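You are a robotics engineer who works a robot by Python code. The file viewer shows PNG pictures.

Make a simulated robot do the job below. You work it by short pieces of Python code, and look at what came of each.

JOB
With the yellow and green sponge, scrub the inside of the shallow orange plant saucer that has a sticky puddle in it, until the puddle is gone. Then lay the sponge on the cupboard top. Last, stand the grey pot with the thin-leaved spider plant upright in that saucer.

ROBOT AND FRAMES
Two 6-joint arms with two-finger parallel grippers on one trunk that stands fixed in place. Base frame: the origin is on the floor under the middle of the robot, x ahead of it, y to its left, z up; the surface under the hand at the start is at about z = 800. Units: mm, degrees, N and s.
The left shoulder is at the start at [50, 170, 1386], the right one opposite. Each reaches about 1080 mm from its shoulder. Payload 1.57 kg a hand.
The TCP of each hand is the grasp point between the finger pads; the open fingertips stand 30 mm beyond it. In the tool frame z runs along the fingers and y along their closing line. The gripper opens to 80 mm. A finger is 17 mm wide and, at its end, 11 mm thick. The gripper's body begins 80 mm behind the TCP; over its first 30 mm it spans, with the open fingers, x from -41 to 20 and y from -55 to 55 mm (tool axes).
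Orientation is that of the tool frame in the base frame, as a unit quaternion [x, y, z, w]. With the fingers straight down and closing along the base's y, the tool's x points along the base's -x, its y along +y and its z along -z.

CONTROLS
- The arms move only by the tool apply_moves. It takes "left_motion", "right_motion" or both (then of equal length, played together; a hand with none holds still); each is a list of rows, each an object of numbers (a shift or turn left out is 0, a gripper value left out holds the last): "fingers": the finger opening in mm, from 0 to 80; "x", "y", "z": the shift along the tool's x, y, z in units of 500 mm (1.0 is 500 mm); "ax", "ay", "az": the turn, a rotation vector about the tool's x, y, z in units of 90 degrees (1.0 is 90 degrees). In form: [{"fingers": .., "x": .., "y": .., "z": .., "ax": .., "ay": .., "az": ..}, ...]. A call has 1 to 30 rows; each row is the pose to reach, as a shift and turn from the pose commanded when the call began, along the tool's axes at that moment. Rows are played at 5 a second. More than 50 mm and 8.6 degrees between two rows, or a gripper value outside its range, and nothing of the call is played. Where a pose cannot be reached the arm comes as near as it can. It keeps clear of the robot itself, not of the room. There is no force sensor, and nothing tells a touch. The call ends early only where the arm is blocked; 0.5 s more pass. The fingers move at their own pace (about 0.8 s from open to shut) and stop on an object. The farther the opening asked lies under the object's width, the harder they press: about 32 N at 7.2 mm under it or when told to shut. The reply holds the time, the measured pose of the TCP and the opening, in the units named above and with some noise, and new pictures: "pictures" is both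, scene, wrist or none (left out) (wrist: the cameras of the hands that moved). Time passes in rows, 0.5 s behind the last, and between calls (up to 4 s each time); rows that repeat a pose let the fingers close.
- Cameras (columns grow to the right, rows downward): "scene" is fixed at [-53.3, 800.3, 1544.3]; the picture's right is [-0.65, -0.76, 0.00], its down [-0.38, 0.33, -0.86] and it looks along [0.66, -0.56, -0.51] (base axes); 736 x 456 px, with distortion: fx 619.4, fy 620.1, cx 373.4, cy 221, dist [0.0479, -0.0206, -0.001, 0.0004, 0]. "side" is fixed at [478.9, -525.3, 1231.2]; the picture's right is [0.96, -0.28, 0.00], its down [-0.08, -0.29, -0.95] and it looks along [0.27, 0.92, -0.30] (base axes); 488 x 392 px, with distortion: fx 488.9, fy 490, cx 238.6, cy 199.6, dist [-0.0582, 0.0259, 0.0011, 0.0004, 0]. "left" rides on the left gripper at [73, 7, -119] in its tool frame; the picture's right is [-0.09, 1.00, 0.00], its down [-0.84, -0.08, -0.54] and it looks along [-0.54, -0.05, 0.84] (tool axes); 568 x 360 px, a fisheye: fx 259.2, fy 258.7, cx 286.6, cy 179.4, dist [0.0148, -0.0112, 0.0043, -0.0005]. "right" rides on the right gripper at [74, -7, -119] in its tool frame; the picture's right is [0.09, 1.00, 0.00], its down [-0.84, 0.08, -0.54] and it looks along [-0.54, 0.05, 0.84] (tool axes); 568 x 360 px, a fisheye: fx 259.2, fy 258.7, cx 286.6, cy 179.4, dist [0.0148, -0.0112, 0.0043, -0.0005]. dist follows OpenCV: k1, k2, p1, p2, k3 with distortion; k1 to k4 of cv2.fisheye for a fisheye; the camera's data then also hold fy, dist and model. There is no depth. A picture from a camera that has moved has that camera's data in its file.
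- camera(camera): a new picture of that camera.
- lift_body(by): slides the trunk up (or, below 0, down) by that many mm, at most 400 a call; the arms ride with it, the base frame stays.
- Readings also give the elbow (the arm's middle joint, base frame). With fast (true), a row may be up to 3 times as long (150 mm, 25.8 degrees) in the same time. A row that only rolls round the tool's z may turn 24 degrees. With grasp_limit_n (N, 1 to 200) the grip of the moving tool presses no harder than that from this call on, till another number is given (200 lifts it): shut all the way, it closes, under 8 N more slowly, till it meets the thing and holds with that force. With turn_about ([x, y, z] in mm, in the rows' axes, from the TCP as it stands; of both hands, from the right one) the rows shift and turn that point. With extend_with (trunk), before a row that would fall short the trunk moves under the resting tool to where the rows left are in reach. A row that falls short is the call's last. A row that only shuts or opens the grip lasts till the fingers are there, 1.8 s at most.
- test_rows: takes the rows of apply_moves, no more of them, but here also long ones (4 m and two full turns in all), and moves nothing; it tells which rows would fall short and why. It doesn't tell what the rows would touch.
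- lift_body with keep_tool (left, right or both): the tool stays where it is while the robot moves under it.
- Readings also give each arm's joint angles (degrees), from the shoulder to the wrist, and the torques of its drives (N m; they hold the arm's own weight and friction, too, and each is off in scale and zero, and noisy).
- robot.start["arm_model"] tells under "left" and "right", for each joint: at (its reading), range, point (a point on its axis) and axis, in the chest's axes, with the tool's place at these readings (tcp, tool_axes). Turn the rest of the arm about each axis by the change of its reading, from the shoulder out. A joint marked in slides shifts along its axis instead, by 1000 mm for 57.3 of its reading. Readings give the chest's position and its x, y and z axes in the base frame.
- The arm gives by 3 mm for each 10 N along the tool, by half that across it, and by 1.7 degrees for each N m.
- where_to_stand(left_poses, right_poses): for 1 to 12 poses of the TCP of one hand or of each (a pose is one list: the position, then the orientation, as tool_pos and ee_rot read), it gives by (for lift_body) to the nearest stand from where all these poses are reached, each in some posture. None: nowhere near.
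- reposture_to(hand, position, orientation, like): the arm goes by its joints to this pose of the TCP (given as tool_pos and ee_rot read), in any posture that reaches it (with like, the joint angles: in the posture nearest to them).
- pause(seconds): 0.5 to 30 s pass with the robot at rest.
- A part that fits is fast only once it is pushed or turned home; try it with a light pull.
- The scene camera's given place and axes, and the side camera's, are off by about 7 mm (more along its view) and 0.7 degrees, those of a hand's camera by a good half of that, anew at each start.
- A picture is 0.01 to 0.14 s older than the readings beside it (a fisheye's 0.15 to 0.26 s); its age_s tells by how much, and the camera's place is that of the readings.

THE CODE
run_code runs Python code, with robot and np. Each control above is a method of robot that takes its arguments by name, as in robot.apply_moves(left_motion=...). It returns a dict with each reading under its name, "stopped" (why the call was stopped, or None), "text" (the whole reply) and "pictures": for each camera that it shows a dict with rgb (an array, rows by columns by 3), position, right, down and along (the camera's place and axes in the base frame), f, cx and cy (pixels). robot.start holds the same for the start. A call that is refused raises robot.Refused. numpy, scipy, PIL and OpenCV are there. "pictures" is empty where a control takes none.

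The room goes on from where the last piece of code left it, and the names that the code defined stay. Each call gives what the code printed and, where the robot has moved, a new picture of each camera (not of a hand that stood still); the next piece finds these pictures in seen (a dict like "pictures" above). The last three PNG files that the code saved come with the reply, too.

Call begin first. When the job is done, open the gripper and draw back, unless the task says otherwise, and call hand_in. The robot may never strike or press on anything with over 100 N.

Request:
begin()

```text
The code runs in /workdir/runs/start0.
time: 0.0
left_tool_pos: [792.7, 171.1, 1163.8]
left_ee_rot: [0.001, 1.0, 0.0, 0.0]
left_grip_width: 80.2
left_joint angles: [0.0, 0.0, 8.6, 11.0, 0.0, -90.0, 0.0]
left_joint torques: [0.01, 0.06, 0.08, -0.25, 0.0, -0.02, -0.01]
left_elbow: [690.7, 174.0, 1383.6]
right_tool_pos: [640.4, -82.9, 1164.7]
right_ee_rot: [0.0, 1.0, 0.0, -0.001]
right_grip_width: 79.9
right_joint angles: [-8.3, 0.0, 5.6, 5.6, 0.0, -90.0, 8.3]
right_joint torques: [-0.05, 0.09, -0.08, -0.26, 0.02, -0.03, 0.01]
right_elbow: [539.8, -97.6, 1387.0]
trunk travel left (down, up): [-891.0, 79.0]
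chest position: [3.9, -0.1, 1386.3]
chest axes: [[1.0, 0.0, -0.0016], [0.0, 1.0, -0.0001], [0.0016, 0.0001, 1.0]]
at 0 s; pictures: scene, right, left, side
```

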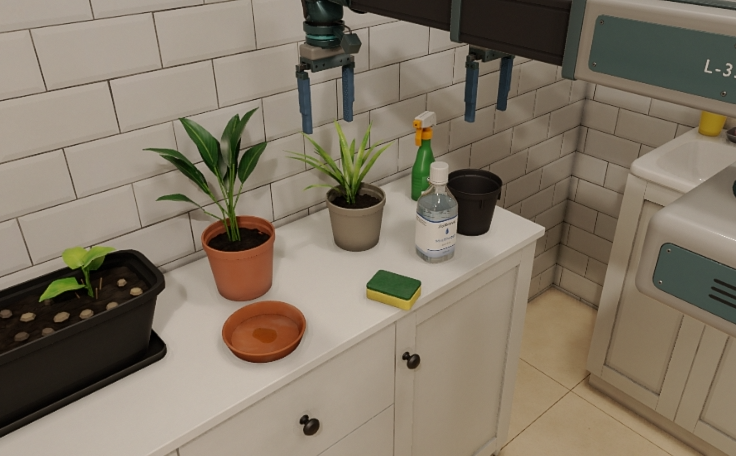

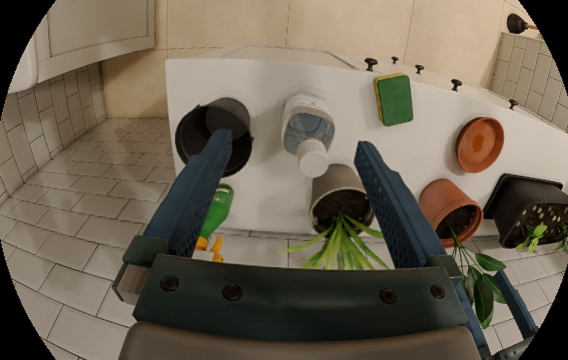

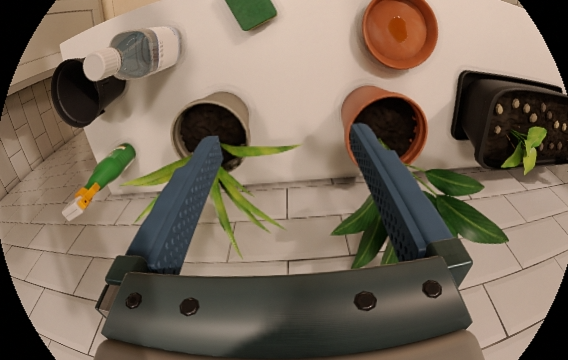

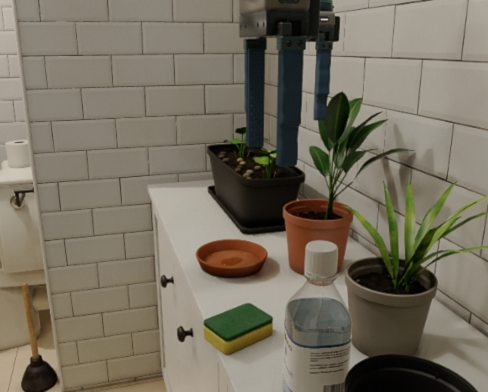

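```python
import json, cv2, os
from PIL import Image
for k,v in robot.start.items():
    if k=='pictures':
        for c,p in v.items():
            print(c,{a:(b if a!='rgb' else b.shape) for a,b in p.items()})
    elif k!='text': print(k, v)
print(os.getcwd(), os.listdir('.'))
```

```text
stopped None
time 0.0
left_tool_pos [792.7, 171.1, 1163.8]
left_ee_rot [0.001, 1.0, 0.0, 0.0]
left_grip_width 80.2
left_joint angles [0.0, 0.0, 8.6, 11.0, 0.0, -90.0, 0.0]
left_joint torques [0.01, 0.06, 0.08, -0.25, 0.0, -0.02, -0.01]
left_elbow [690.7, 174.0, 1383.6]
right_tool_pos [640.4, -82.9, 1164.7]
right_ee_rot [0.0, 1.0, 0.0, -0.001]
right_grip_width 79.9
right_joint angles [-8.3, 0.0, 5.6, 5.6, 0.0, -90.0, 8.3]
right_joint torques [-0.05, 0.09, -0.08, -0.26, 0.02, -0.03, 0.01]
right_elbow [539.8, -97.6, 1387.0]
trunk travel left (down, up) [-891.0, 79.0]
chest position [3.9, -0.1, 1386.3]
chest axes [[1.0, 0.0, -0.0016], [0.0, 1.0, -0.0001], [0.0016, 0.0001, 1.0]]
scene {'position': array([ -53.3,  800.3, 1544.3]), 'right': array([-0.65  , -0.7599,  0.    ]), 'down': array([-0.3849,  0.3292, -0.8622]), 'along': array([ 0.6553, -0.5604, -0.5065]), 'f': 619.4, 'cx': 373.4, 'cy': 221.0, 'fy': 620.1, 'dist': array([ 0.0479, -0.0206, -0.001 ,  0.0004,  0.    ]), 'model': 'radial', 'age_s': 0.088, 'rgb': (456, 736, 3)}
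right {'position': array([ 567.7,  -89.5, 1284.5]), 'right': array([-9.230e-02,  9.957e-01,  5.000e-04]), 'down': array([0.8372, 0.0773, 0.5415]), 'along': array([ 0.5391,  0.0504, -0.8406]), 'f': 259.2, 'cx': 286.6, 'cy': 179.4, 'fy': 258.7, 'dist': array([ 0.0148, -0.0112,  0.0043, -0.0005]), 'model': 'fisheye', 'age_s': 0.215, 'rgb': (360, 568, 3)}
left {'position': array([ 720.3,  177. , 1284.4]), 'right': array([0.0924, 0.9957, 0.0017]), 'down': array([ 0.8376, -0.0787,  0.5406]), 'along': array([ 0.5384, -0.0485, -0.8412]), 'f': 259.2, 'cx': 286.6, 'cy': 179.4, 'fy': 258.7, 'dist': array([ 0.0148, -0.0112,  0.0043, -0.0005]), 'model': 'fisheye', 'age_s': 0.211, 'rgb': (360, 568, 3)}
side {'position': array([ 478.9, -525.3, 1231.2]), 'right': array([ 0.959 , -0.2836,  0.    ]), 'down': array([-0.0846, -0.2861, -0.9545]), 'along': array([ 0.2707,  0.9153, -0.2983]), 'f': 488.9, 'cx': 238.6, 'cy': 199.6, 'fy': 490.0, 'dist': array([-0.0582,  0.0259,  0.0011,  0.0004,  0.    ]), 'model': 'radial', 'age_s': 0.094, 'rgb': (392, 488, 3)}
arm_model {'left': {'at': [0.0, 0.01, 8.63, 10.96, 0.0, -89.97, 0.0], 'range': [[-107.0, 107.0], [0.0, 0.0], [0.0, 14.0], [0.0, 14.0], [-164.0, 164.0], [-115.0, 115.0], [-172.0, 172.0]], 'point': [[48.0, 169.8, -109.2], [47.8, 169.8, 0.8], [478.4, 169.8, 1.5], [689.7, 169.8, 1.8], [689.7, 169.8, 1.8], [789.7, 169.8, 2.0], [789.8, 169.8, -63.0]], 'axis': [[-0.0016, -0.0001, 1.0], [0.0, 0.0, 0.0], [1.0, 0.0, 0.0016], [1.0, 0.0, 0.0016], [-1.0, 0.0, -0.0016], [0.0, -1.0, -0.0002], [-0.0021, -0.0002, 1.0]], 'slides': [False, False, True, True, False, False, False], 'tcp': [790.1, 169.9, -218.0], 'tool_axes': [[-1.0, 0.0, -0.0021], [0.0, 1.0, 0.0002], [0.0021, 0.0002, -1.0]]}, 'right': {'at': [-8.34, 0.01, 5.6, 5.6, -0.01, -89.97, 8.34], 'range':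 [[-107.0, 107.0], [0.0, 0.0], [0.0, 14.0], [0.0, 14.0], [-164.0, 164.0], [-115.0, 115.0], [-172.0, 172.0]], 'point': [[48.0, -170.2, -109.2], [47.8, -170.2, 0.8], [421.6, -115.4, 1.4], [538.2, -98.3, 1.6], [538.2, -98.3, 1.6], [637.1, -83.8, 1.7], [637.2, -83.8, -63.3]], 'axis': [[0.0016, 0.0001, -1.0], [0.0, 0.0, 0.0], [0.9894, 0.145, 0.0016], [0.9894, 0.145, 0.0016], [0.9894, 0.145, 0.0016], [0.145, -0.9894, 0.0002], [0.0021, 0.0001, -1.0]], 'slides': [False, False, True, True, False, False, False], 'tcp': [637.6, -83.8, -218.3], 'tool_axes': [[-1.0, 0.0, -0.0021], [0.0, 1.0, 0.0001], [0.0021, 0.0001, -1.0]]}}
/workdir/runs/start0 ['now.json', '.link', '.new', '.mark', '.shown', 'printed.txt', 'pics']
at 0 s; pictures: none, as the robot has not moved
```

```python
from scipy.spatial.transform import Rotation as R
from scipy.optimize import least_squares
def K(p): return np.array([[p['f'],0,p['cx']],[0,p['fy'],p['cy']],[0,0,1.]])
def CR(p):
    M=np.array([p['right'],p['down'],p['along']],float)
    U,S,Vt=np.linalg.svd(M); return U@Vt
def ray(p,uv):
    uv=np.array(uv,float).reshape(-1,1,2)
    if p['model']=='fisheye': n=cv2.fisheye.undistortPoints(uv,K(p),np.array(p['dist'],float))
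    else: n=cv2.undistortPoints(uv,K(p),np.array(p['dist'],float))
    n=n.reshape(-1,2); d=np.c_[n,np.ones(len(n))]@CR(p)
    d/=np.linalg.norm(d,axis=1,keepdims=True)
    return d
def proj(p,X):
    X=np.array(X,float).reshape(-1,3)
    c=((X-p['position'])@CR(p).T)
    if p['model']=='fisheye':
        r=np.hypot(c[:,0],c[:,1]); th=np.arctan2(r,c[:,2]); k=p['dist']
        td=th*(1+k[0]*th**2+k[1]*th**4+k[2]*th**6+k[3]*th**8)
        s=td/np.maximum(r,1e-9)
        return np.c_[p['cx']+p['f']*s*c[:,0],p['cy']+p['fy']*s*c[:,1]]
    uv,_=cv2.projectPoints(c.reshape(-1,1,3),np.zeros(3),np.zeros(3),K(p),np.array(p['dist'],float))
    return uv.reshape(-1,2)
def onz(p,uv,z):
    d=ray(p,uv); t=(z-p['position'][2])/d[:,2]
    return p['position']+d*t[:,None]
def tri(obs):
    A=np.zeros((3,3));b=np.zeros(3)
    for p,uv in obs:
        d=ray(p,uv)[0];M=np.eye(3)-np.outer(d,d);A+=M;b+=M@p['position']
    X=np.linalg.solve(A,b)
    return X.round(1),[ (proj(p,X)[0]-uv).round(1).tolist() for p,uv in obs]
def crop(p,box,s,name,pts=None,grid=10,gamma=1.0):
    x0,y0,x1,y1=box
    im=p['rgb'][y0:y1,x0:x1]
    if gamma!=1: im=(255*(im/255.)**gamma).astype(np.uint8)
    im=cv2.resize(im,None,fx=s,fy=s,interpolation=cv2.INTER_CUBIC).copy()
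    if grid:
        for x in range((x0+grid-1)//grid*grid,x1,grid):
            X=int((x-x0+.5)*s); cv2.line(im,(X,0),(X,7),(255,0,0),1)
            if x%(2*grid)==0: cv2.putText(im,str(x),(X-12,20),0,.4,(0,0,255),1)
        for y in range((y0+grid-1)//grid*grid,y1,grid):
            Y=int((y-y0+.5)*s); cv2.line(im,(0,Y),(7,Y),(255,0,0),1)
            if y%(2*grid)==0: cv2.putText(im,str(y),(9,Y+4),0,.4,(0,0,255),1)
    if pts is not None:
        for u,v in pts:
            cv2.circle(im,(int((u-x0+.5)*s),int((v-y0+.5)*s)),1,(0,255,255),-1)
    Image.fromarray(im).save(name)
S0=robot.start['pictures']
crop(S0['scene'],(190,100,510,380),4,'a.png')
crop(S0['side'],(180,160,488,392),4,'b.png')
crop(S0['left'],(100,0,480,270),3,'c.png')
```

```text
at 0 s; pictures: a.png, b.png, c.png
```

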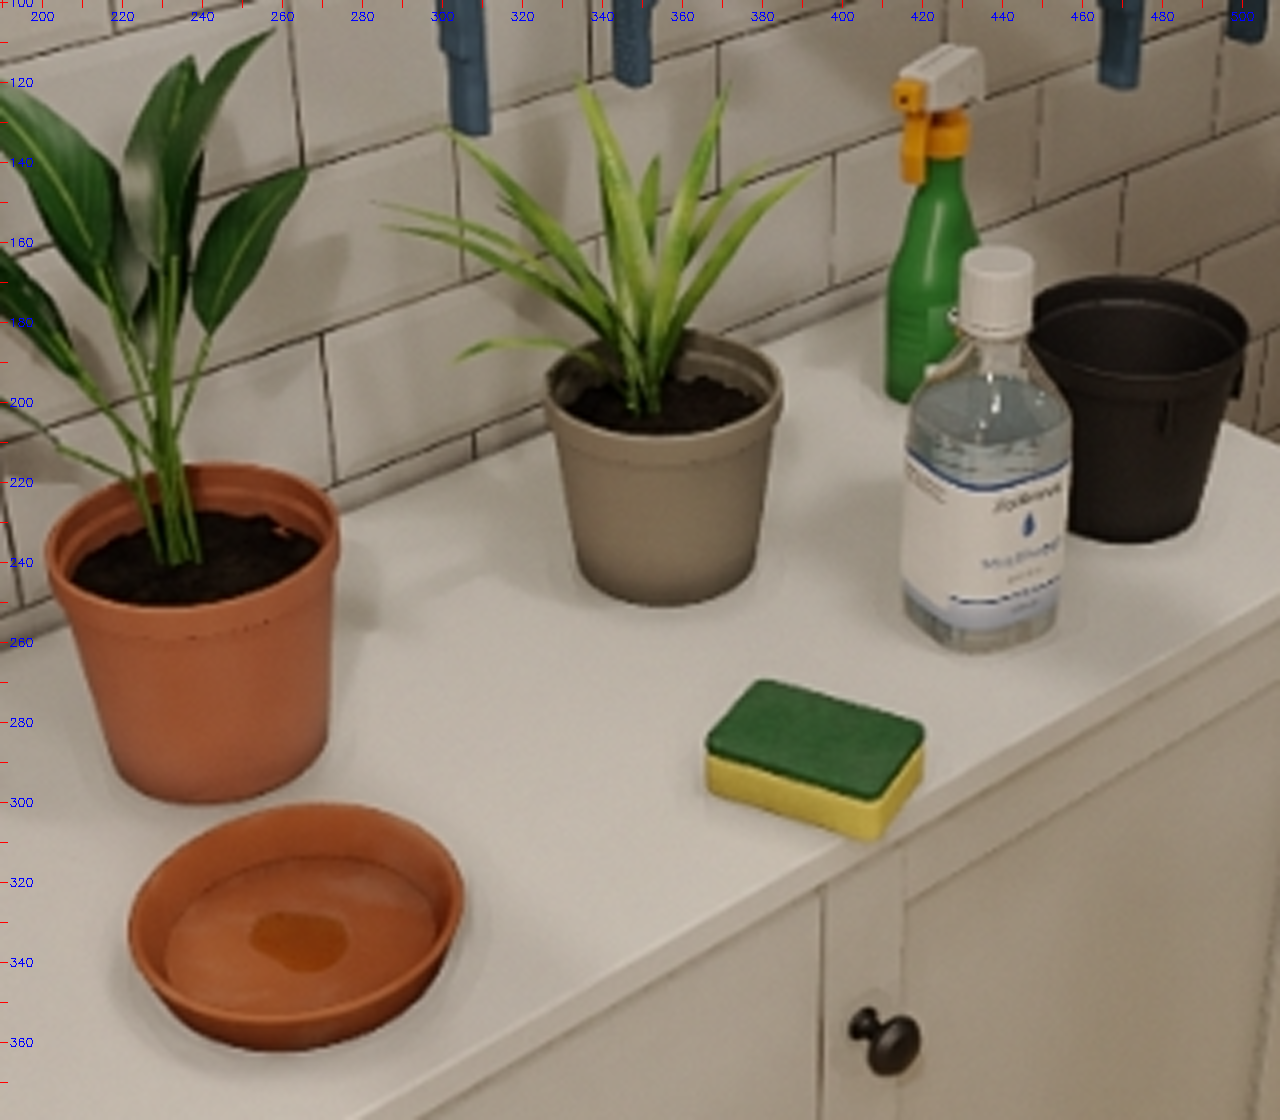

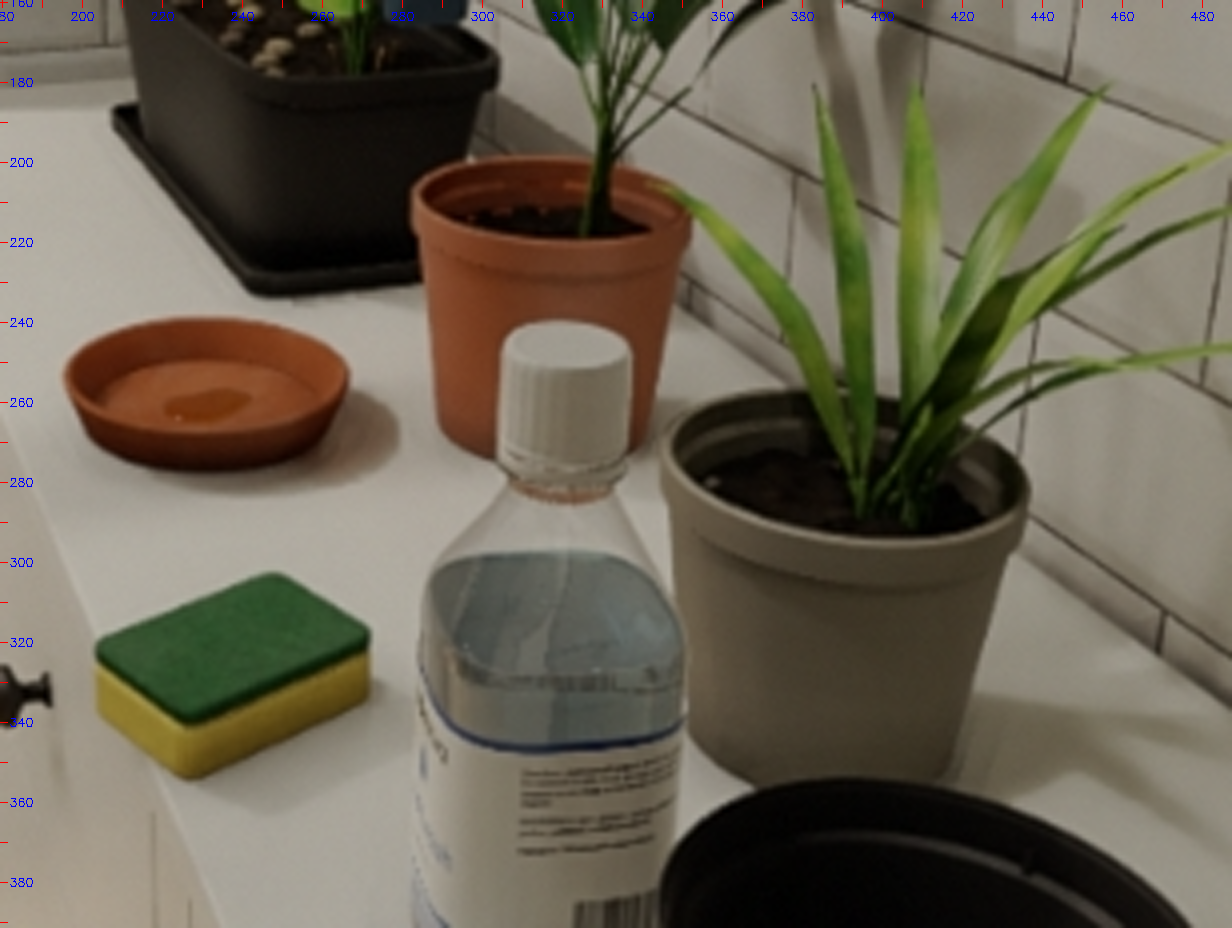

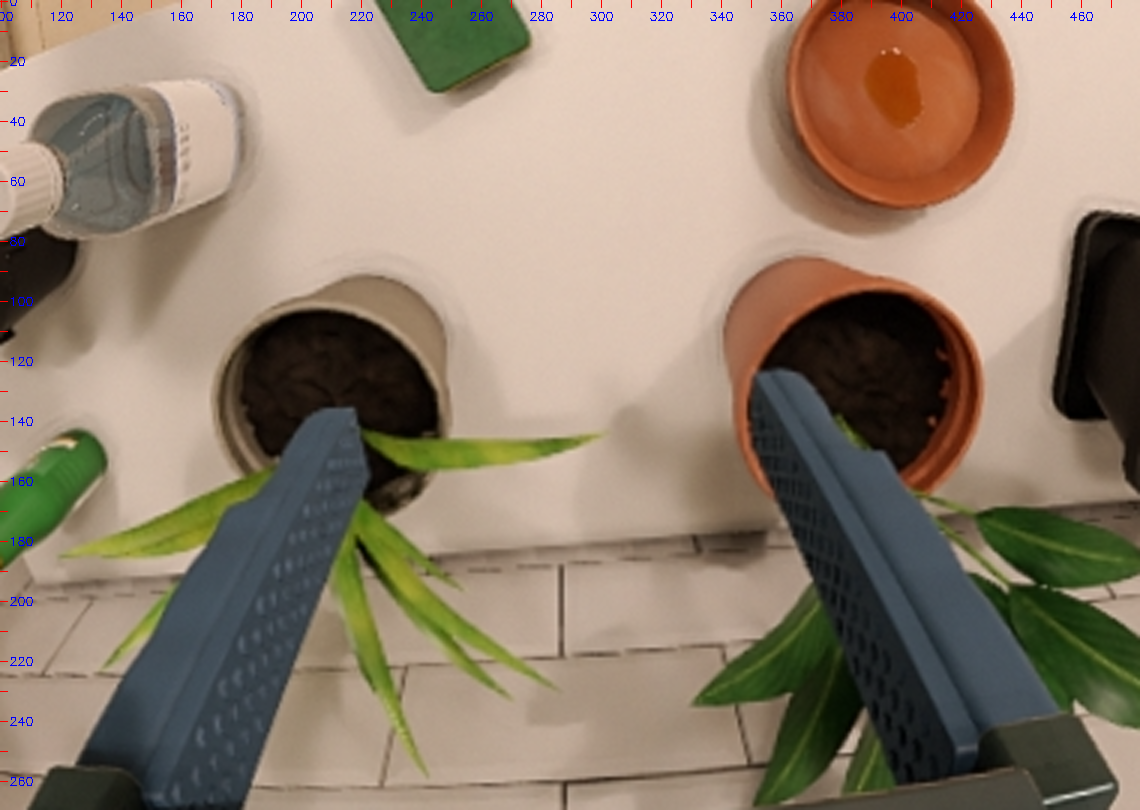

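```python
sc,sd,lf,rt=S0['scene'],S0['side'],S0['left'],S0['right']
def px(box,s,X,Y): return (box[0]+X/s-.5, box[1]+Y/s-.5)
A=lambda X,Y: px((190,100),4,X,Y); B=lambda X,Y: px((180,160),4,X,Y); C=lambda X,Y: px((100,0),3,X,Y)
print('puddle',tri([(sc,A(300,940)),(sd,B(206,405)),(lf,C(893,88))]))
print('sponge top',tri([(sc,A(815,740)),(sd,B(233,645)),(rt,(395,99))]))
print('grey rim',tri([(sc,A(664,382)),(sd,B(846,470)),(lf,C(328,410))]))
print('terra rim',tri([(sc,A(194,535)),(sd,B(551,198)),(lf,C(858,398))]))
print('cap',tri([(sc,A(997,263)),(sd,B(567,343)),(rt,(314,163))]))
print('sponge corners scene',onz(sc,[A(700,745),A(762,675),A(930,725),A(872,805)],830))
print('sponge corners side',onz(sd,[B(92,645),B(275,567),B(377,633),B(190,728)],830))
print('saucer scene',onz(sc,[A(128,930),A(464,900),A(310,803),A(280,1025)],828))
print('saucer side',onz(sd,[B(65,378),B(351,378),B(208,317),B(208,433)],828))
crop(rt,(160,30,540,270),3,'a.png')
```

```text
puddle (array([726.3, 386.1, 800.9]), [[2.5, 0.0], [-2.5, 0.3], [1.4, 3.9]])
sponge top (array([668.4, 128.9, 818.8]), [[1.1, 1.1], [-1.5, -0.7], [-0.6, 2.3]])
grey rim (array([879. ,  41.7, 904.2]), [[4.5, 0.1], [-3.0, 0.6], [4.3, 5.6]])
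terra rim (array([892.4, 328.5, 914.2]), [[3.3, 0.1], [-2.4, 2.2], [3.3, 5.5]])
cap (array([ 723. ,  -40. , 1006.4]), [[1.0, 0.4], [-1.1, 1.1], [0.7, 2.9]])
sponge corners scene [[694.41573694 183.43821059 830.        ]
 [719.44521584 121.89278738 830.        ]
 [633.96085538  87.49350224 830.        ]
 [606.27963519 152.42867358 830.        ]]
sponge corners side [[612.85784032 123.6218953  830.        ]
 [698.65731904 161.49383506 830.        ]
 [721.06564642 100.79842001 830.        ]
 [634.43179809  59.23004057 830.        ]]
saucer scene [[755.27361378 457.56149565 828.        ]
 [676.23948154 335.04006009 828.        ]
 [780.42498674 349.41699672 828.        ]
 [660.59996103 438.96295519 828.        ]]
saucer side [[655.5363887  380.46561053 828.        ]
 [795.52438802 339.15974122 828.        ]
 [747.98897777 439.73180693 828.        ]
 [707.98177698 297.26304155 828.        ]]
at 0 s; pictures: a.png
```

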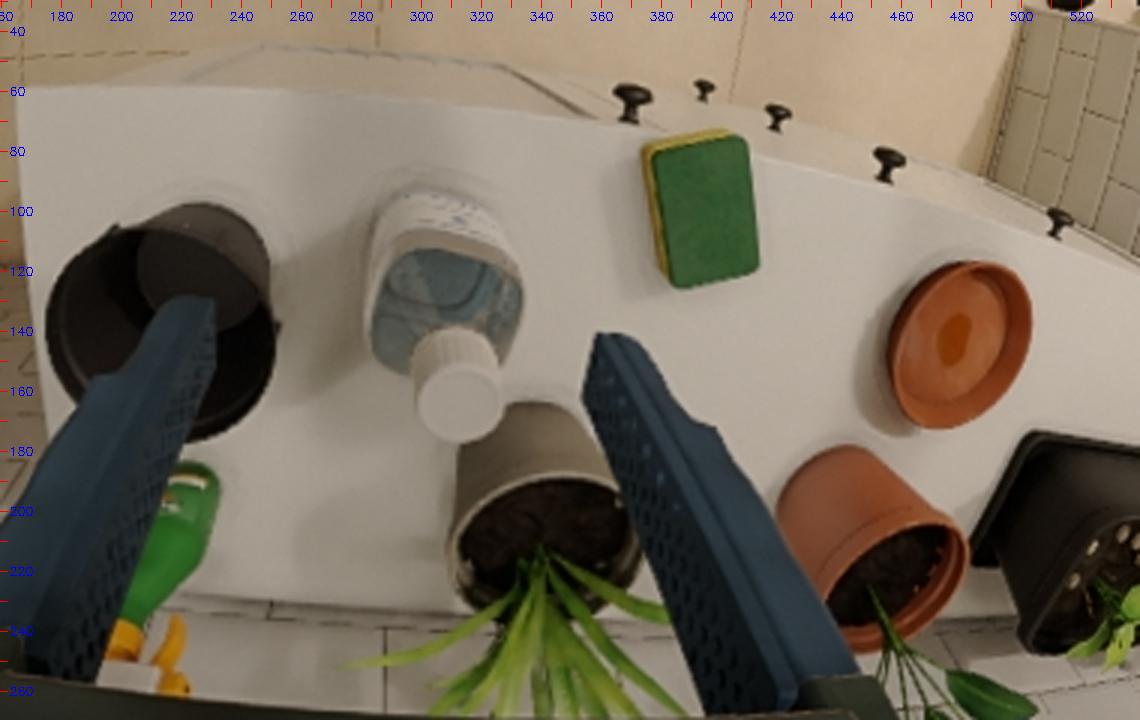

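```python
ST=dict(robot.start)
CMD={h:[np.array(ST[h+'_tool_pos'],float),R.from_quat(ST[h+'_ee_rot'])] for h in('left','right')}
RD=R.from_quat([0,1,0,0])
def ori(yaw=0,pitch=0,roll=0):
    # base-frame: roll about x, pitch about y (negative: fingers point forward), then yaw about z
    return R.from_euler('z',yaw,degrees=True)*R.from_euler('y',pitch,degrees=True)*R.from_euler('x',roll,degrees=True)*RD
def row(h,p,r,f=None):
    p0,r0=CMD[h]
    d=r0.inv().apply(np.array(p,float)-p0)/500; a=(r0.inv()*r).as_rotvec(degrees=True)/90
    o=dict(x=d[0],y=d[1],z=d[2],ax=a[0],ay=a[1],az=a[2]); o={k:float(v) for k,v in o.items()}
    if f is not None:o['fingers']=float(f)
    return o
def show(r,tq=False):
    print('t',r.get('time'),'stopped',r.get('stopped'),'chest',r.get('chest position'))
    for h in('left','right'):
        if h+'_tool_pos' in r:
            print(' ',h,r[h+'_tool_pos'],r[h+'_ee_rot'],'w',r[h+'_grip_width'],'q',r[h+'_joint angles'], r[h+'_joint torques'] if tq else '')
print(robot.test_rows(left_motion=[row('left',[700,171,1164],ori()),row('left',[700,171,1144],ori()),row('left',[700,171,1124],ori()),row('left',[700,171,1100],ori()),row('left',[700,171,1000],ori())])['text'])
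print(robot.test_rows(right_motion=[row('right',[600,-120,1164.7],ori()),row('right',[505,-200,1164.7],ori()),row('right',[470,-340,1164.7],ori())])['text'])
print(robot.where_to_stand(left_poses=[[668,129,830,0,1,0,0]])['text'])
```

```text
left hand would fall short: row 2, 3, 4, 5 (row 2: the arm can't take that pose from this posture; short by 20.0 mm and 0.0 degrees; no clear posture reaches the last pose from here; with extend_with the robot looks for a place from which the rows are in reach)
every row is in reach
by: None
at 0 s; pictures: scene, side
```

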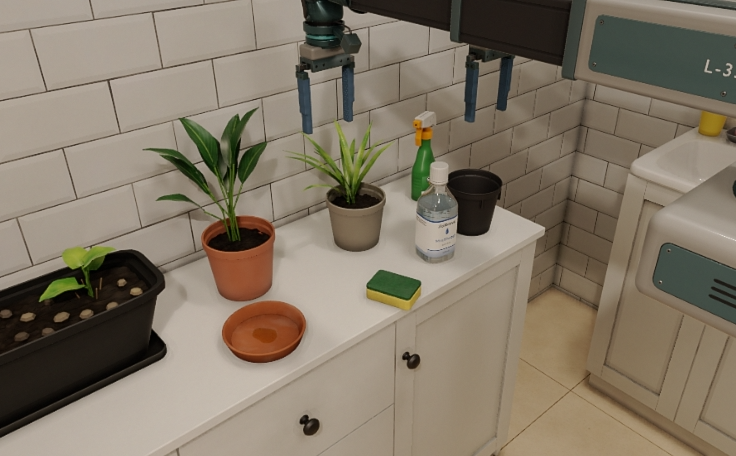

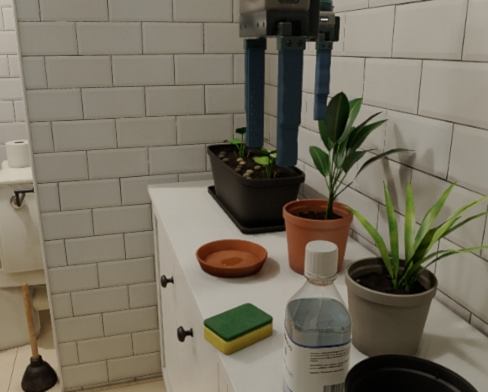

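```python
def T(**kw):
    try: print(robot.test_rows(**kw)['text'])
    except robot.Refused as e: print('refused',e)
T(left_motion=[dict(z=z/500) for z in (2,5,10,20,40,80)],right_motion=[dict(z=z/500) for z in (2,5,10,20,40,80)])
T(left_motion=[dict(z=z/500) for z in (1,2,3,5,10)])
for z in (1164,1100,1000,900,864,850):
    print(z,robot.where_to_stand(left_poses=[[668,129,z,0,1,0,0]])['text'])
import inspect
for m in ('apply_moves','lift_body','camera','test_rows','reposture_to','pause'):
    try: print(m,inspect.signature(getattr(robot,m)))
    except Exception as e: print(e)
```

```text
left hand would fall short: row 2, 3, 4, 5, 6 (row 2: the arm can't take that pose from this posture; short by 5.0 mm and 0.0 degrees; no clear posture reaches the last pose from here; with extend_with the robot looks for a place from which the rows are in reach)
right hand would fall short: row 2, 3, 4, 5, 6 (row 2: the arm can't take that pose from this posture; short by 5.0 mm and 0.0 degrees; no clear posture reaches the last pose from here; with extend_with the robot looks for a place from which the rows are in reach)
left hand would fall short: row 3, 4, 5 (row 3: the arm can't take that pose from this posture; short by 3.0 mm and 0.0 degrees; no clear posture reaches the last pose from here; with extend_with the robot looks for a place from which the rows are in reach)
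1164 by: None
1100 by: None
1000 by: None
900 by: None
864 by: None
850 by: None
apply_moves (**given)
lift_body (**given)
camera (**given)
test_rows (**given)
reposture_to (**given)
pause (**given)
at 0 s; pictures: scene, side
```

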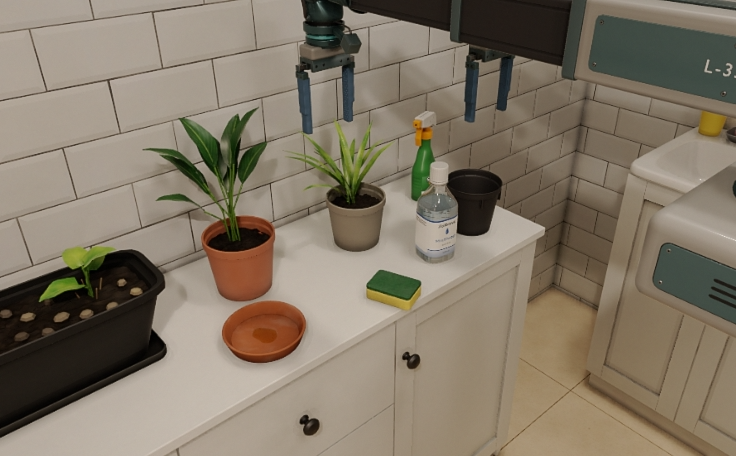

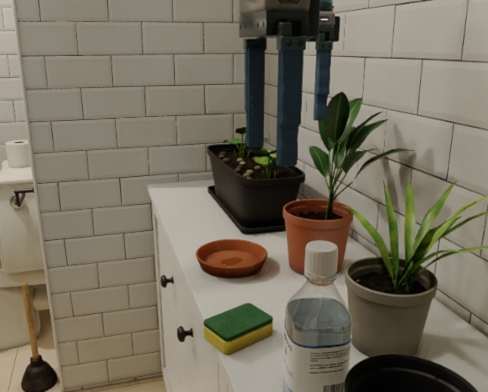

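```python
from scipy.spatial.transform import Slerp
LAST=dict(ST); LOG=[]
def upd(r):
    global LAST
    LAST=r; LOG.append({k:v for k,v in r.items() if k not in('pictures','text')})
def sync(h=None):
    for k in ([h] if h else ('left','right')):
        CMD[k]=[np.array(LAST[k+'_tool_pos'],float),R.from_quat(LAST[k+'_ee_rot'])]
def interp(h,wps,step=25,astep=6):
    p,r=CMD[h]; out=[]
    for w in wps:
        q=np.array(w[0],float)
        if len(q)==2:q=np.r_[q,p[2]]
        s=w[1] if w[1] is not None else r
        n=max(1,int(np.ceil(max(np.linalg.norm(q-p)/step,np.degrees((r.inv()*s).magnitude())/astep)-1e-9)))
        sl=Slerp([0,1],R.concatenate([r,s]))
        for i in range(1,n+1): out.append((p+(q-p)*i/n,sl(i/n)))
        p,r=q,s
    return out
def play(paths,f={},pictures=None,test=True,quiet=False,**kw):
    n=max(len(v) for v in paths.values())
    paths={h:v+[v[-1]]*(n-len(v)) for h,v in paths.items()}
    for i in range(0,n,30):
        a={h+'_motion':[row(h,p,r,f.get(h)) for p,r in v[i:i+30]] for h,v in paths.items()}
        if test:
            t=robot.test_rows(**a)['text']
            if 'every row' not in t: print('NOT PLAYED',t); return None
        if pictures and i+30>=n: a['pictures']=pictures
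        r=robot.apply_moves(**a,**kw); upd(r)
        for h,v in paths.items(): CMD[h]=list(v[min(i+30,n)-1])
        if r['stopped']: print('STOPPED',r['text']); sync(); return r
    if not quiet: show(r)
    return r
def go(h,p,r=None,f=None,step=25,astep=6,**kw):
    return play({h:interp(h,[(p,r)],step,astep)},f={h:f},**kw)
def grip(h,f,n=3,**kw):
    return play({h:[tuple(CMD[h])]*n},f={h:f},test=False,**kw)
def lift(by,quiet=False):
    r=robot.lift_body(by=float(by)); upd(r)
    for h in CMD: CMD[h][0]=CMD[h][0]+[0,0,by]
    if not quiet or r['stopped']: show(r)
    if r['stopped']: print(r['text'])
    return r
def cam(c):
    return robot.camera(camera=c)['pictures'][c]
r=go('right',[500,-260],ori(-10))
r=go('left',[660,250],ori(0))
print(r['text'])
V={}
```

```text
t 2.5 stopped None chest [3.6, -0.5, 1386.3]
  left [792.5, 170.9, 1164.0] [0.001, 1.0, 0.0, 0.0] w 80.2 q [0.0, 0.0, 8.6, 11.0, 0.0, -90.0, 0.0] 
  right [501.3, -261.8, 1165.7] [0.085, 0.996, 0.003, 0.0] w 79.9 q [11.6, 0.0, 1.7, 1.7, 0.4, -89.9, -1.9] 
t 4.4 stopped None chest [0.8, -0.3, 1385.4]
  left [661.7, 248.0, 1165.2] [0.001, 1.0, -0.001, 0.0] w 80.2 q [7.4, 0.0, 5.0, 7.3, 0.1, -90.0, -7.4] 
  right [501.1, -261.7, 1165.9] [0.085, 0.996, 0.002, 0.0] w 79.9 q [11.5, 0.0, 1.7, 1.7, 0.3, -90.0, -1.8] 
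time: 4.4
left_tool_pos: [661.7, 248.0, 1165.2]
left_ee_rot: [0.001, 1.0, -0.001, 0.0]
left_grip_width: 80.2
left_joint angles: [7.4, 0.0, 5.0, 7.3, 0.1, -90.0, -7.4]
left_joint torques: [0.01, 0.02, 0.07, 0.1, -0.09, -0.11, 0.01]
left_elbow: [558.8, 236.0, 1385.0]
right_tool_pos: [501.1, -261.7, 1165.9]
right_ee_rot: [0.085, 0.996, 0.002, 0.0]
right_grip_width: 79.9
right_joint angles: [11.5, 0.0, 1.7, 1.7, 0.3, -90.0, -1.8]
right_joint torques: [-0.16, 0.11, -0.42, -0.1, 0.01, 0.0, 0.01]
right_elbow: [402.2, -240.2, 1386.8]
left joints allow a turn about the tool's z of: [160.0, -180.0]
trunk travel left (down, up): [-891.0, 79.0]
chest position: [0.8, -0.3, 1385.4]
chest axes: [[1.0, -0.0001, -0.0011], [0.0001, 1.0, 0.0], [0.0011, 0.0, 1.0]]
at 4 s; pictures: scene, right, left, side
```

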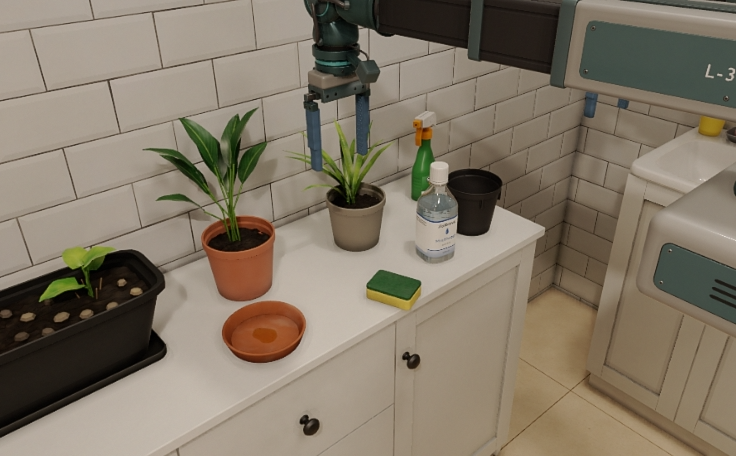

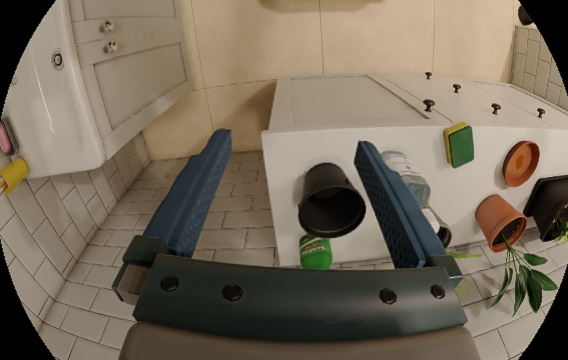

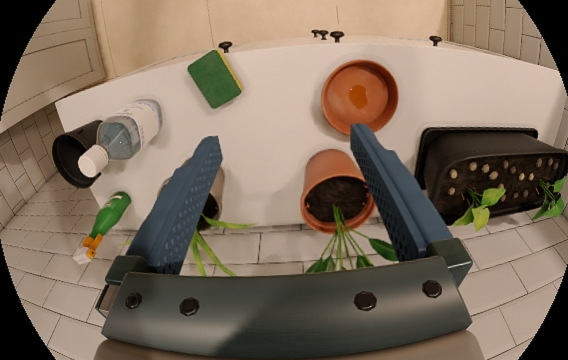

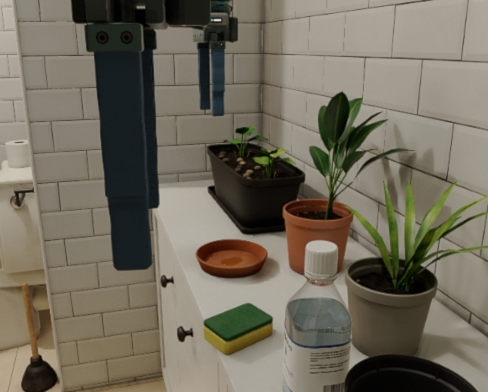

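```python
V['h0']=cam('left')
lift(-170)
robot.pause(seconds=0.5)
V['a']=cam('left')
for n,p,yw in (('b',[660,380],0),('c',[660,330],50),('d',[660,250],-60),('e',[640,140],0),('f',[650,130],23)):
    go('left',p,ori(yw)); robot.pause(seconds=0.5); V[n]=cam('left')
im=np.vstack([np.hstack([V[k]['rgb'] for k in ks]) for ks in (('a','b'),('c','d'),('e','f'))])
Image.fromarray(im).save('a.png')
```

```text
t 6.9 stopped None chest [1.3, -0.8, 1216.9]
  left [660.8, 248.9, 995.4] [0.001, 1.0, 0.0, 0.0] w 80.2 q [7.4, 0.0, 5.1, 7.3, 0.0, -90.1, -7.4] 
  right [500.3, -259.7, 995.5] [0.085, 0.996, 0.002, 0.0] w 79.9 q [11.5, 0.0, 1.7, 1.7, 0.3, -90.0, -1.8] 
t 9.0 stopped None chest [1.3, -0.6, 1216.5]
  left [661.6, 378.2, 994.9] [0.001, 1.0, -0.001, 0.0] w 80.2 q [18.9, 0.0, 5.9, 8.1, 0.1, -90.1, -18.9] 
  right [500.4, -259.6, 995.1] [0.085, 0.996, 0.002, 0.0] w 79.9 q [11.5, 0.0, 1.7, 1.7, 0.3, -90.0, -1.8] 
t 11.6 stopped None chest [1.3, -0.7, 1216.5]
  left [660.8, 328.1, 994.2] [-0.424, 0.905, 0.003, -0.001] w 80.2 q [14.5, 0.0, 5.6, 7.6, -0.2, -90.0, 35.9] 
  right [500.4, -259.7, 995.1] [0.085, 0.996, 0.002, 0.0] w 79.9 q [11.5, 0.0, 1.7, 1.7, 0.3, -90.0, -1.8] 
t 16.3 stopped None chest [1.3, -0.8, 1216.5]
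  left [660.8, 248.3, 994.5] [0.5, 0.866, 0.0, -0.002] w 80.2 q [7.3, 0.0, 5.2, 7.1, 0.0, -90.0, -67.4] 
  right [500.5, -259.8, 995.1] [0.085, 0.996, 0.002, 0.0] w 79.9 q [11.5, 0.0, 1.7, 1.7, 0.3, -90.0, -1.8] 
t 19.3 stopped None chest [1.3, -1.0, 1216.5]
  left [641.9, 138.7, 993.8] [-0.001, 1.0, 0.002, 0.001] w 80.2 q [-3.1, 0.0, 4.6, 6.4, -0.2, -90.0, 3.3] 
  right [500.5, -259.9, 995.0] [0.085, 0.996, 0.002, 0.0] w 79.9 q [11.5, 0.0, 1.7, 1.7, 0.3, -90.0, -1.8] 
t 21.0 stopped None chest [1.3, -1.0, 1216.5]
  left [651.2, 128.4, 994.3] [-0.2, 0.98, 0.001, 0.0] w 80.2 q [-4.0, 0.0, 4.9, 6.7, 0.0, -90.0, 27.1] 
  right [500.5, -259.9, 995.0] [0.085, 0.996, 0.002, 0.0] w 79.9 q [11.5, 0.0, 1.7, 1.7, 0.3, -90.0, -1.8]
at 21 s; pictures: scene, right, left, side, a.png
```

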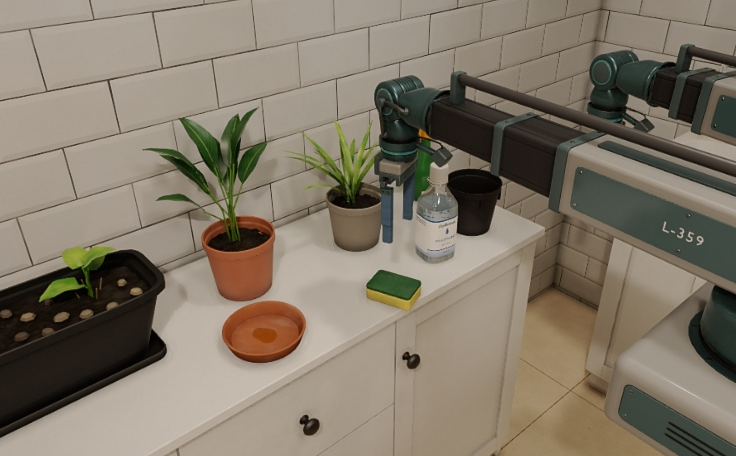

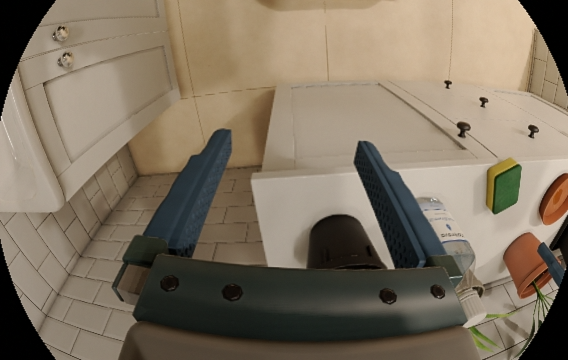

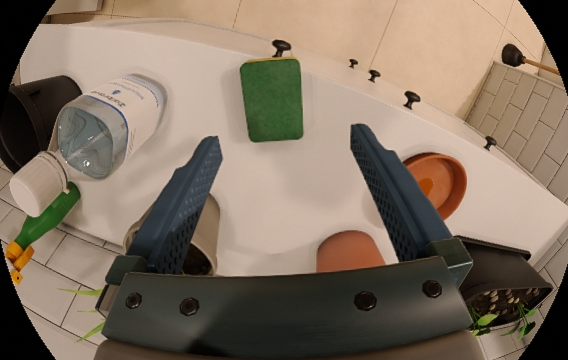

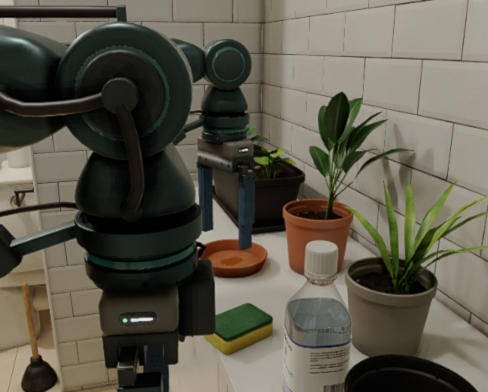

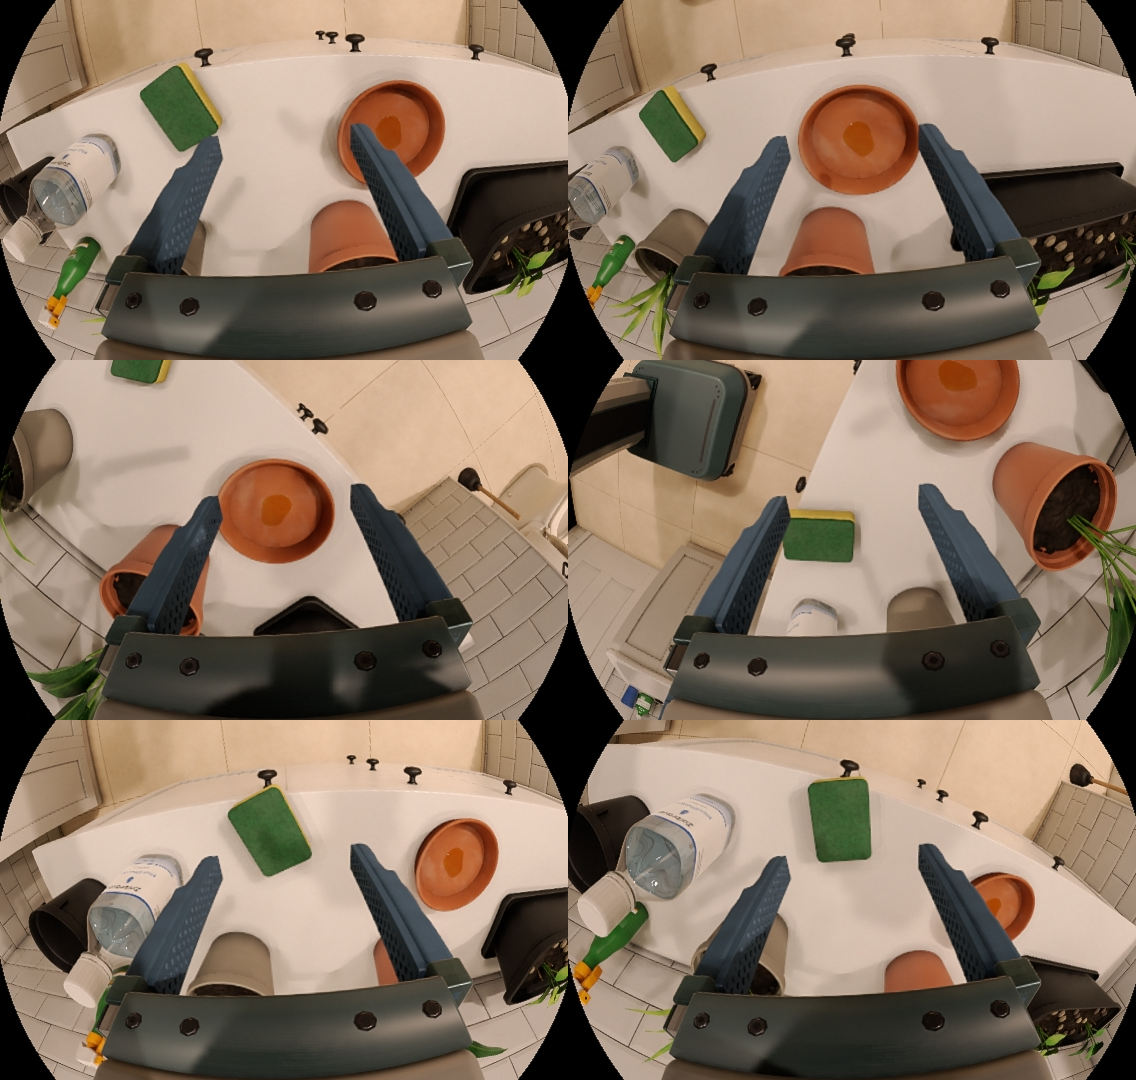

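```python
V['s']=S0['left']
def hsv(p): return cv2.cvtColor(cv2.GaussianBlur(p['rgb'],(3,3),0.6),cv2.COLOR_RGB2HSV).astype(int)
def blob(mask,seed):
    n,l=cv2.connectedComponents(mask.astype(np.uint8))
    k=l[int(round(seed[1])),int(round(seed[0]))]
    if k==0: return None
    m=(l==k).astype(np.uint8)
    c=max(cv2.findContours(m,cv2.RETR_EXTERNAL,cv2.CHAIN_APPROX_NONE)[0],key=len)
    m=np.zeros_like(m); cv2.drawContours(m,[c],-1,1,-1)
    return m
def cont(m,up=4):
    M=cv2.resize(cv2.GaussianBlur(m.astype(np.float32),(5,5),0.8),None,fx=up,fy=up,interpolation=cv2.INTER_LINEAR)>0.5
    c=max(cv2.findContours(M.astype(np.uint8),cv2.RETR_EXTERNAL,cv2.CHAIN_APPROX_NONE)[0],key=len)[:,0,:]
    return ((c+.5)/up-.5)[::8]
SP={};PU={}
for k in ('h0','a','b','d','e','f'):
    p=V[k];H=hsv(p); rgb=p['rgb'].astype(int)
    m=blob((rgb[...,1]>rgb[...,0]+2)&(H[...,1]>70)&(H[...,0]<85),proj(p,[668,129,825])[0])
    SP[k]=cont(m)
for k in ('s','h0','a','b','c','d','e'):
    p=V[k];H=hsv(p); u=proj(p,[726,386,803])[0]
    print(k,u,H[int(u[1]),int(u[0])],H[int(u[1]),int(u[0])+15])
crop(V['b'],(210,60,380,220),6,'a.png')
crop(V['f'],(210,30,350,160),6,'b.png',pts=SP['f'])
```

```text
s [398.96573817  32.64854414] [ 11 248 152] [ 11 177 184]
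h0 [361.27517376  99.19239761] [ 12 244 168] [ 10 183 176]
a [391.95263432 133.60421661] [ 11 241 148] [ 10 193 169]
b [296.59551104 139.92465941] [ 12 239 157] [ 11 186 167]
c [282.6493738  153.75551049] [ 11 241 161] [ 10 192 167]
d [387.01288924  19.00511061] [ 11 244 142] [ 12 241 144]
e [454.9065203  142.60613903] [ 11 239 174] [ 11 174 191]
at 21 s; pictures: a.png, b.png
```

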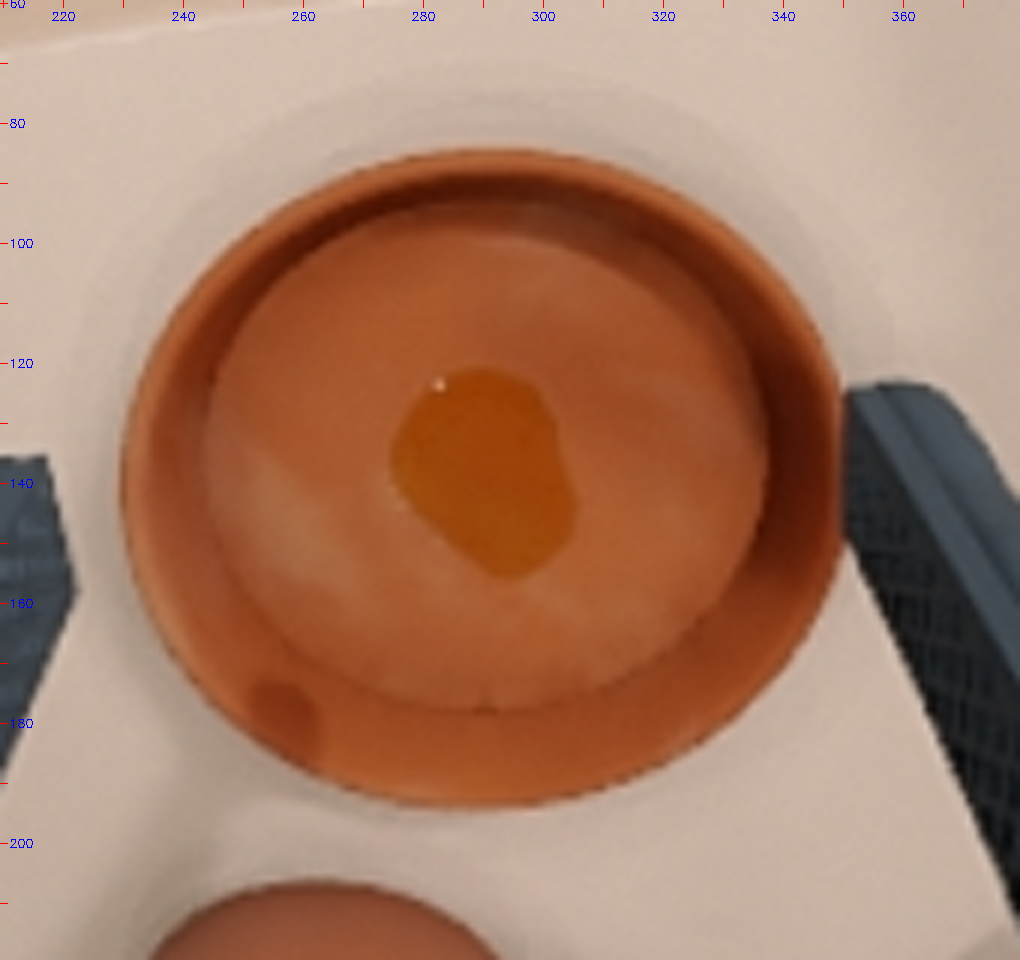

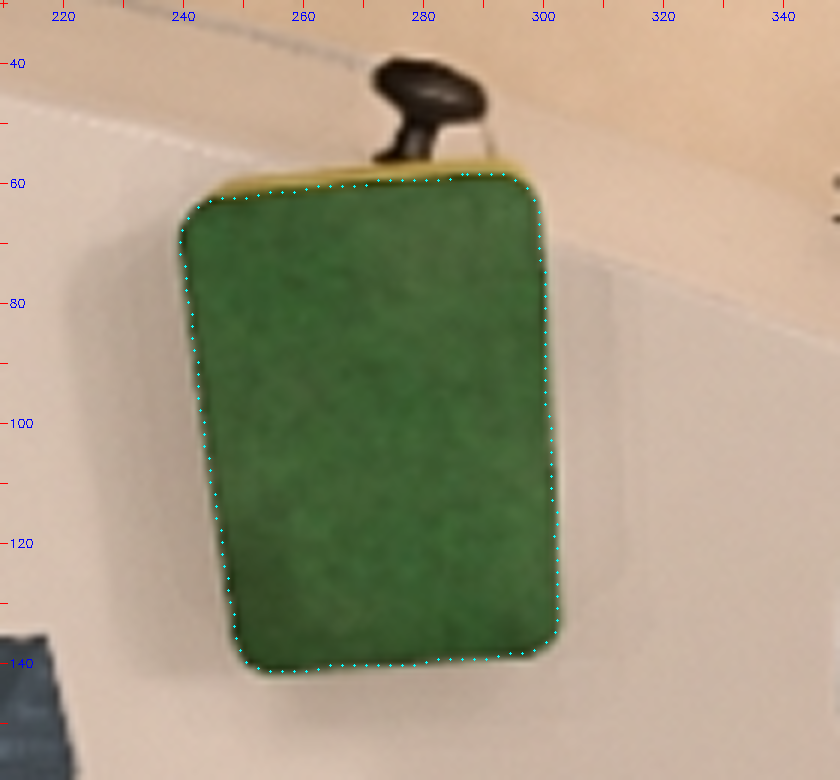

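```python
def pud(p,guess):
    H=hsv(p); u=proj(p,guess)[0]
    u=u+np.array([-3,-2])
    m=blob(H[...,1]>218,u); return m
SA={}
for k in ('s','h0','a','b','c','d','e'):
    m=pud(V[k],[726,386,803])
    if m is None: print(k,'none'); continue
    ys,xs=np.nonzero(m); print(k,len(xs),xs.mean(),ys.mean())
    if len(xs)<1200: PU[k]=np.c_[xs,ys]
def corr(p,c):
    q=dict(p); M=CR(p); q['position']=p['position']+M.T@c[:3]
    M2=R.from_rotvec(c[3:6],degrees=True).as_matrix()@M
    q['right'],q['down'],q['along']=M2; return q
def sdrr(P,cx,cy,yaw,L,W,rr):
    c,s=np.cos(np.radians(yaw)),np.sin(np.radians(yaw))
    d=P[:,:2]-[cx,cy]; u=np.abs(d@[c,s])-L/2+rr; v=np.abs(d@[-s,c])-W/2+rr
    return np.hypot(np.maximum(u,0),np.maximum(v,0))+np.minimum(np.maximum(u,v),0)-rr
for k in ('h0','b','c'):
    p=V[k];H=hsv(p); m=blob((H[...,1]>130)&(H[...,0]<18),proj(p,[726,386,803])[0]); SA[k]=cont(m)
def res(x):
    c=x[:6]; o=[c[:3]/3,c[3:]/0.35]
    for k,uv in SP.items():
        P=onz(corr(V[k],c),uv,x[6]); o.append(sdrr(P,*x[7:13])*np.sqrt(8/len(uv)))
    for k,uv in PU.items():
        o.append((onz(corr(V[k],c),uv,x[15]).mean(0)[:2]-x[13:15])*1.5)
    return np.concatenate(o)
s=least_squares(res,np.r_[np.zeros(6),825,668,129,23,90,62,8,726,386,803],loss='soft_l1')
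print(s.x.round(2),s.cost); CL=s.x[:6]
for k,uv in PU.items(): print(k,onz(corr(V[k],CL),uv,s.x[15]).mean(0).round(1))
for k,uv in SP.items():
    P=onz(corr(V[k],CL),uv,s.x[6]); print(k,least_squares(lambda y:sdrr(P,*y),s.x[7:13],loss='soft_l1').x.round(1))
```

```text
s 321 397.6978193146417 28.98753894080997
h0 305 358.2327868852459 95.88196721311475
a 615 389.25040650406504 131.10243902439024
b 719 290.9388038942976 137.8998609179416
c 683 275.24743777452414 149.3792093704246
d 879 388.07622298065985 15.689419795221843
e 396 453.64141414141415 141.6338383838384
[ 7.9000e-01  4.3600e+00  1.7900e+00  8.5000e-01 -5.4000e-01  1.4000e-01
  8.3276e+02  6.6966e+02  1.2059e+02  2.2040e+01  9.4190e+01  6.5240e+01
  8.5000e+00  7.2892e+02  3.8204e+02  8.1305e+02] 25.80133393464482
s [729.6 382.9 813.1]
h0 [728.5 382.  813.1]
a [727.9 382.1 813.1]
b [728.9 382.  813.1]
c [729.6 381.5 813.1]
d [728.5 382.  813.1]
e [729.3 382.1 813.1]
h0 [669.3 120.3  21.7  93.8  64.1   8.9]
a [669.4 120.6  22.   94.   65.5   8.3]
b [670.1 120.8  22.1  93.9  67.    9.5]
d [669.9 120.8  21.7  93.4  66.2   8.2]
e [670.3 120.   21.9  94.8  64.4   8.3]
f [669.1 121.1  22.2  95.2  64.3   8.1]
at 21 s; pictures: none, as the robot has not moved
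```

```python
def toolpts(h,P,r=None):
    r=r or LAST
    return np.array(r[h+'_tool_pos'])+R.from_quat(r[h+'_ee_rot']).apply(P)
upd(robot.pause(seconds=0.5)); rr=robot.camera(camera='left'); print([k for k in rr]); p=rr['pictures']['left']
tips=np.array([[x,y,30] for x in(-8.5,8.5) for y in(-40.1,40.1,-51,51)])
P=toolpts('left',tips)
print(proj(p,P).round(1)); print(proj(corr(p,CL),P).round(1))
crop(p,(170,100,250,200),8,'a.png',pts=proj(corr(p,CL),P)); crop(p,(330,100,410,200),8,'b.png',pts=proj(corr(p,CL),P))
def fitcirc(P):
    f=lambda y:np.hypot(P[:,0]-y[0],P[:,1]-y[1])-y[2]
    s=least_squares(f,[P[:,0].mean(),P[:,1].mean(),50],loss='cauchy',f_scale=0.7); return s.x.round(1),np.median(abs(s.fun)).round(2)
for z in (825,830,835,840,845):
    print(z,[fitcirc(onz(corr(V[k],CL),SA[k],z)) for k in SA])
Bp=lambda X,Y: px((210,60),6,X,Y)
fl=[Bp(205,440),Bp(768,450),Bp(486,712),Bp(480,200),Bp(290,630),Bp(690,632),Bp(270,280)]
for z in (805,812): print(fitcirc(onz(corr(V['b'],CL),fl,z)))
```

```text
['stopped', 'text', 'taken', 'pictures']
[[229.  165.3]
 [348.1 155.9]
 [213.9 166.6]
 [363.8 154.9]
 [224.  142.7]
 [348.7 132.4]
 [208.2 144.4]
 [365.1 131.5]]
[[224.9 154.7]
 [345.1 145.5]
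 [209.7 156.2]
 [361.  144.6]
 [219.9 131.6]
 [345.7 121.5]
 [204.1 133.5]
 [362.3 120.8]]
825 [(array([731.1, 383.6,  74.7]), np.float64(0.48)), (array([732.8, 381.3,  75.9]), np.float64(0.38)), (array([732.7, 383.6,  75.9]), np.float64(0.29))]
830 [(array([729.6, 382.2,  73.9]), np.float64(0.47)), (array([730.4, 381.3,  74.6]), np.float64(0.38)), (array([730.7, 381.8,  74.6]), np.float64(0.29))]
835 [(array([728.1, 380.8,  73.1]), np.float64(0.47)), (array([728. , 381.4,  73.3]), np.float64(0.37)), (array([728.6, 380. ,  73.3]), np.float64(0.28))]
840 [(array([726.6, 379.4,  72.3]), np.float64(0.46)), (array([725.5, 381.5,  72. ]), np.float64(0.37)), (array([726.5, 378.3,  72. ]), np.float64(0.28))]
845 [(array([725.1, 378. ,  71.5]), np.float64(0.46)), (array([723.1, 381.6,  70.7]), np.float64(0.36)), (array([724.5, 376.5,  70.6]), np.float64(0.27))]
(array([733.4, 381.5,  62. ]), np.float64(0.1))
(array([730.2, 381.6,  60.6]), np.float64(0.1))
at 22 s; pictures: scene, side, a.png, b.png
```

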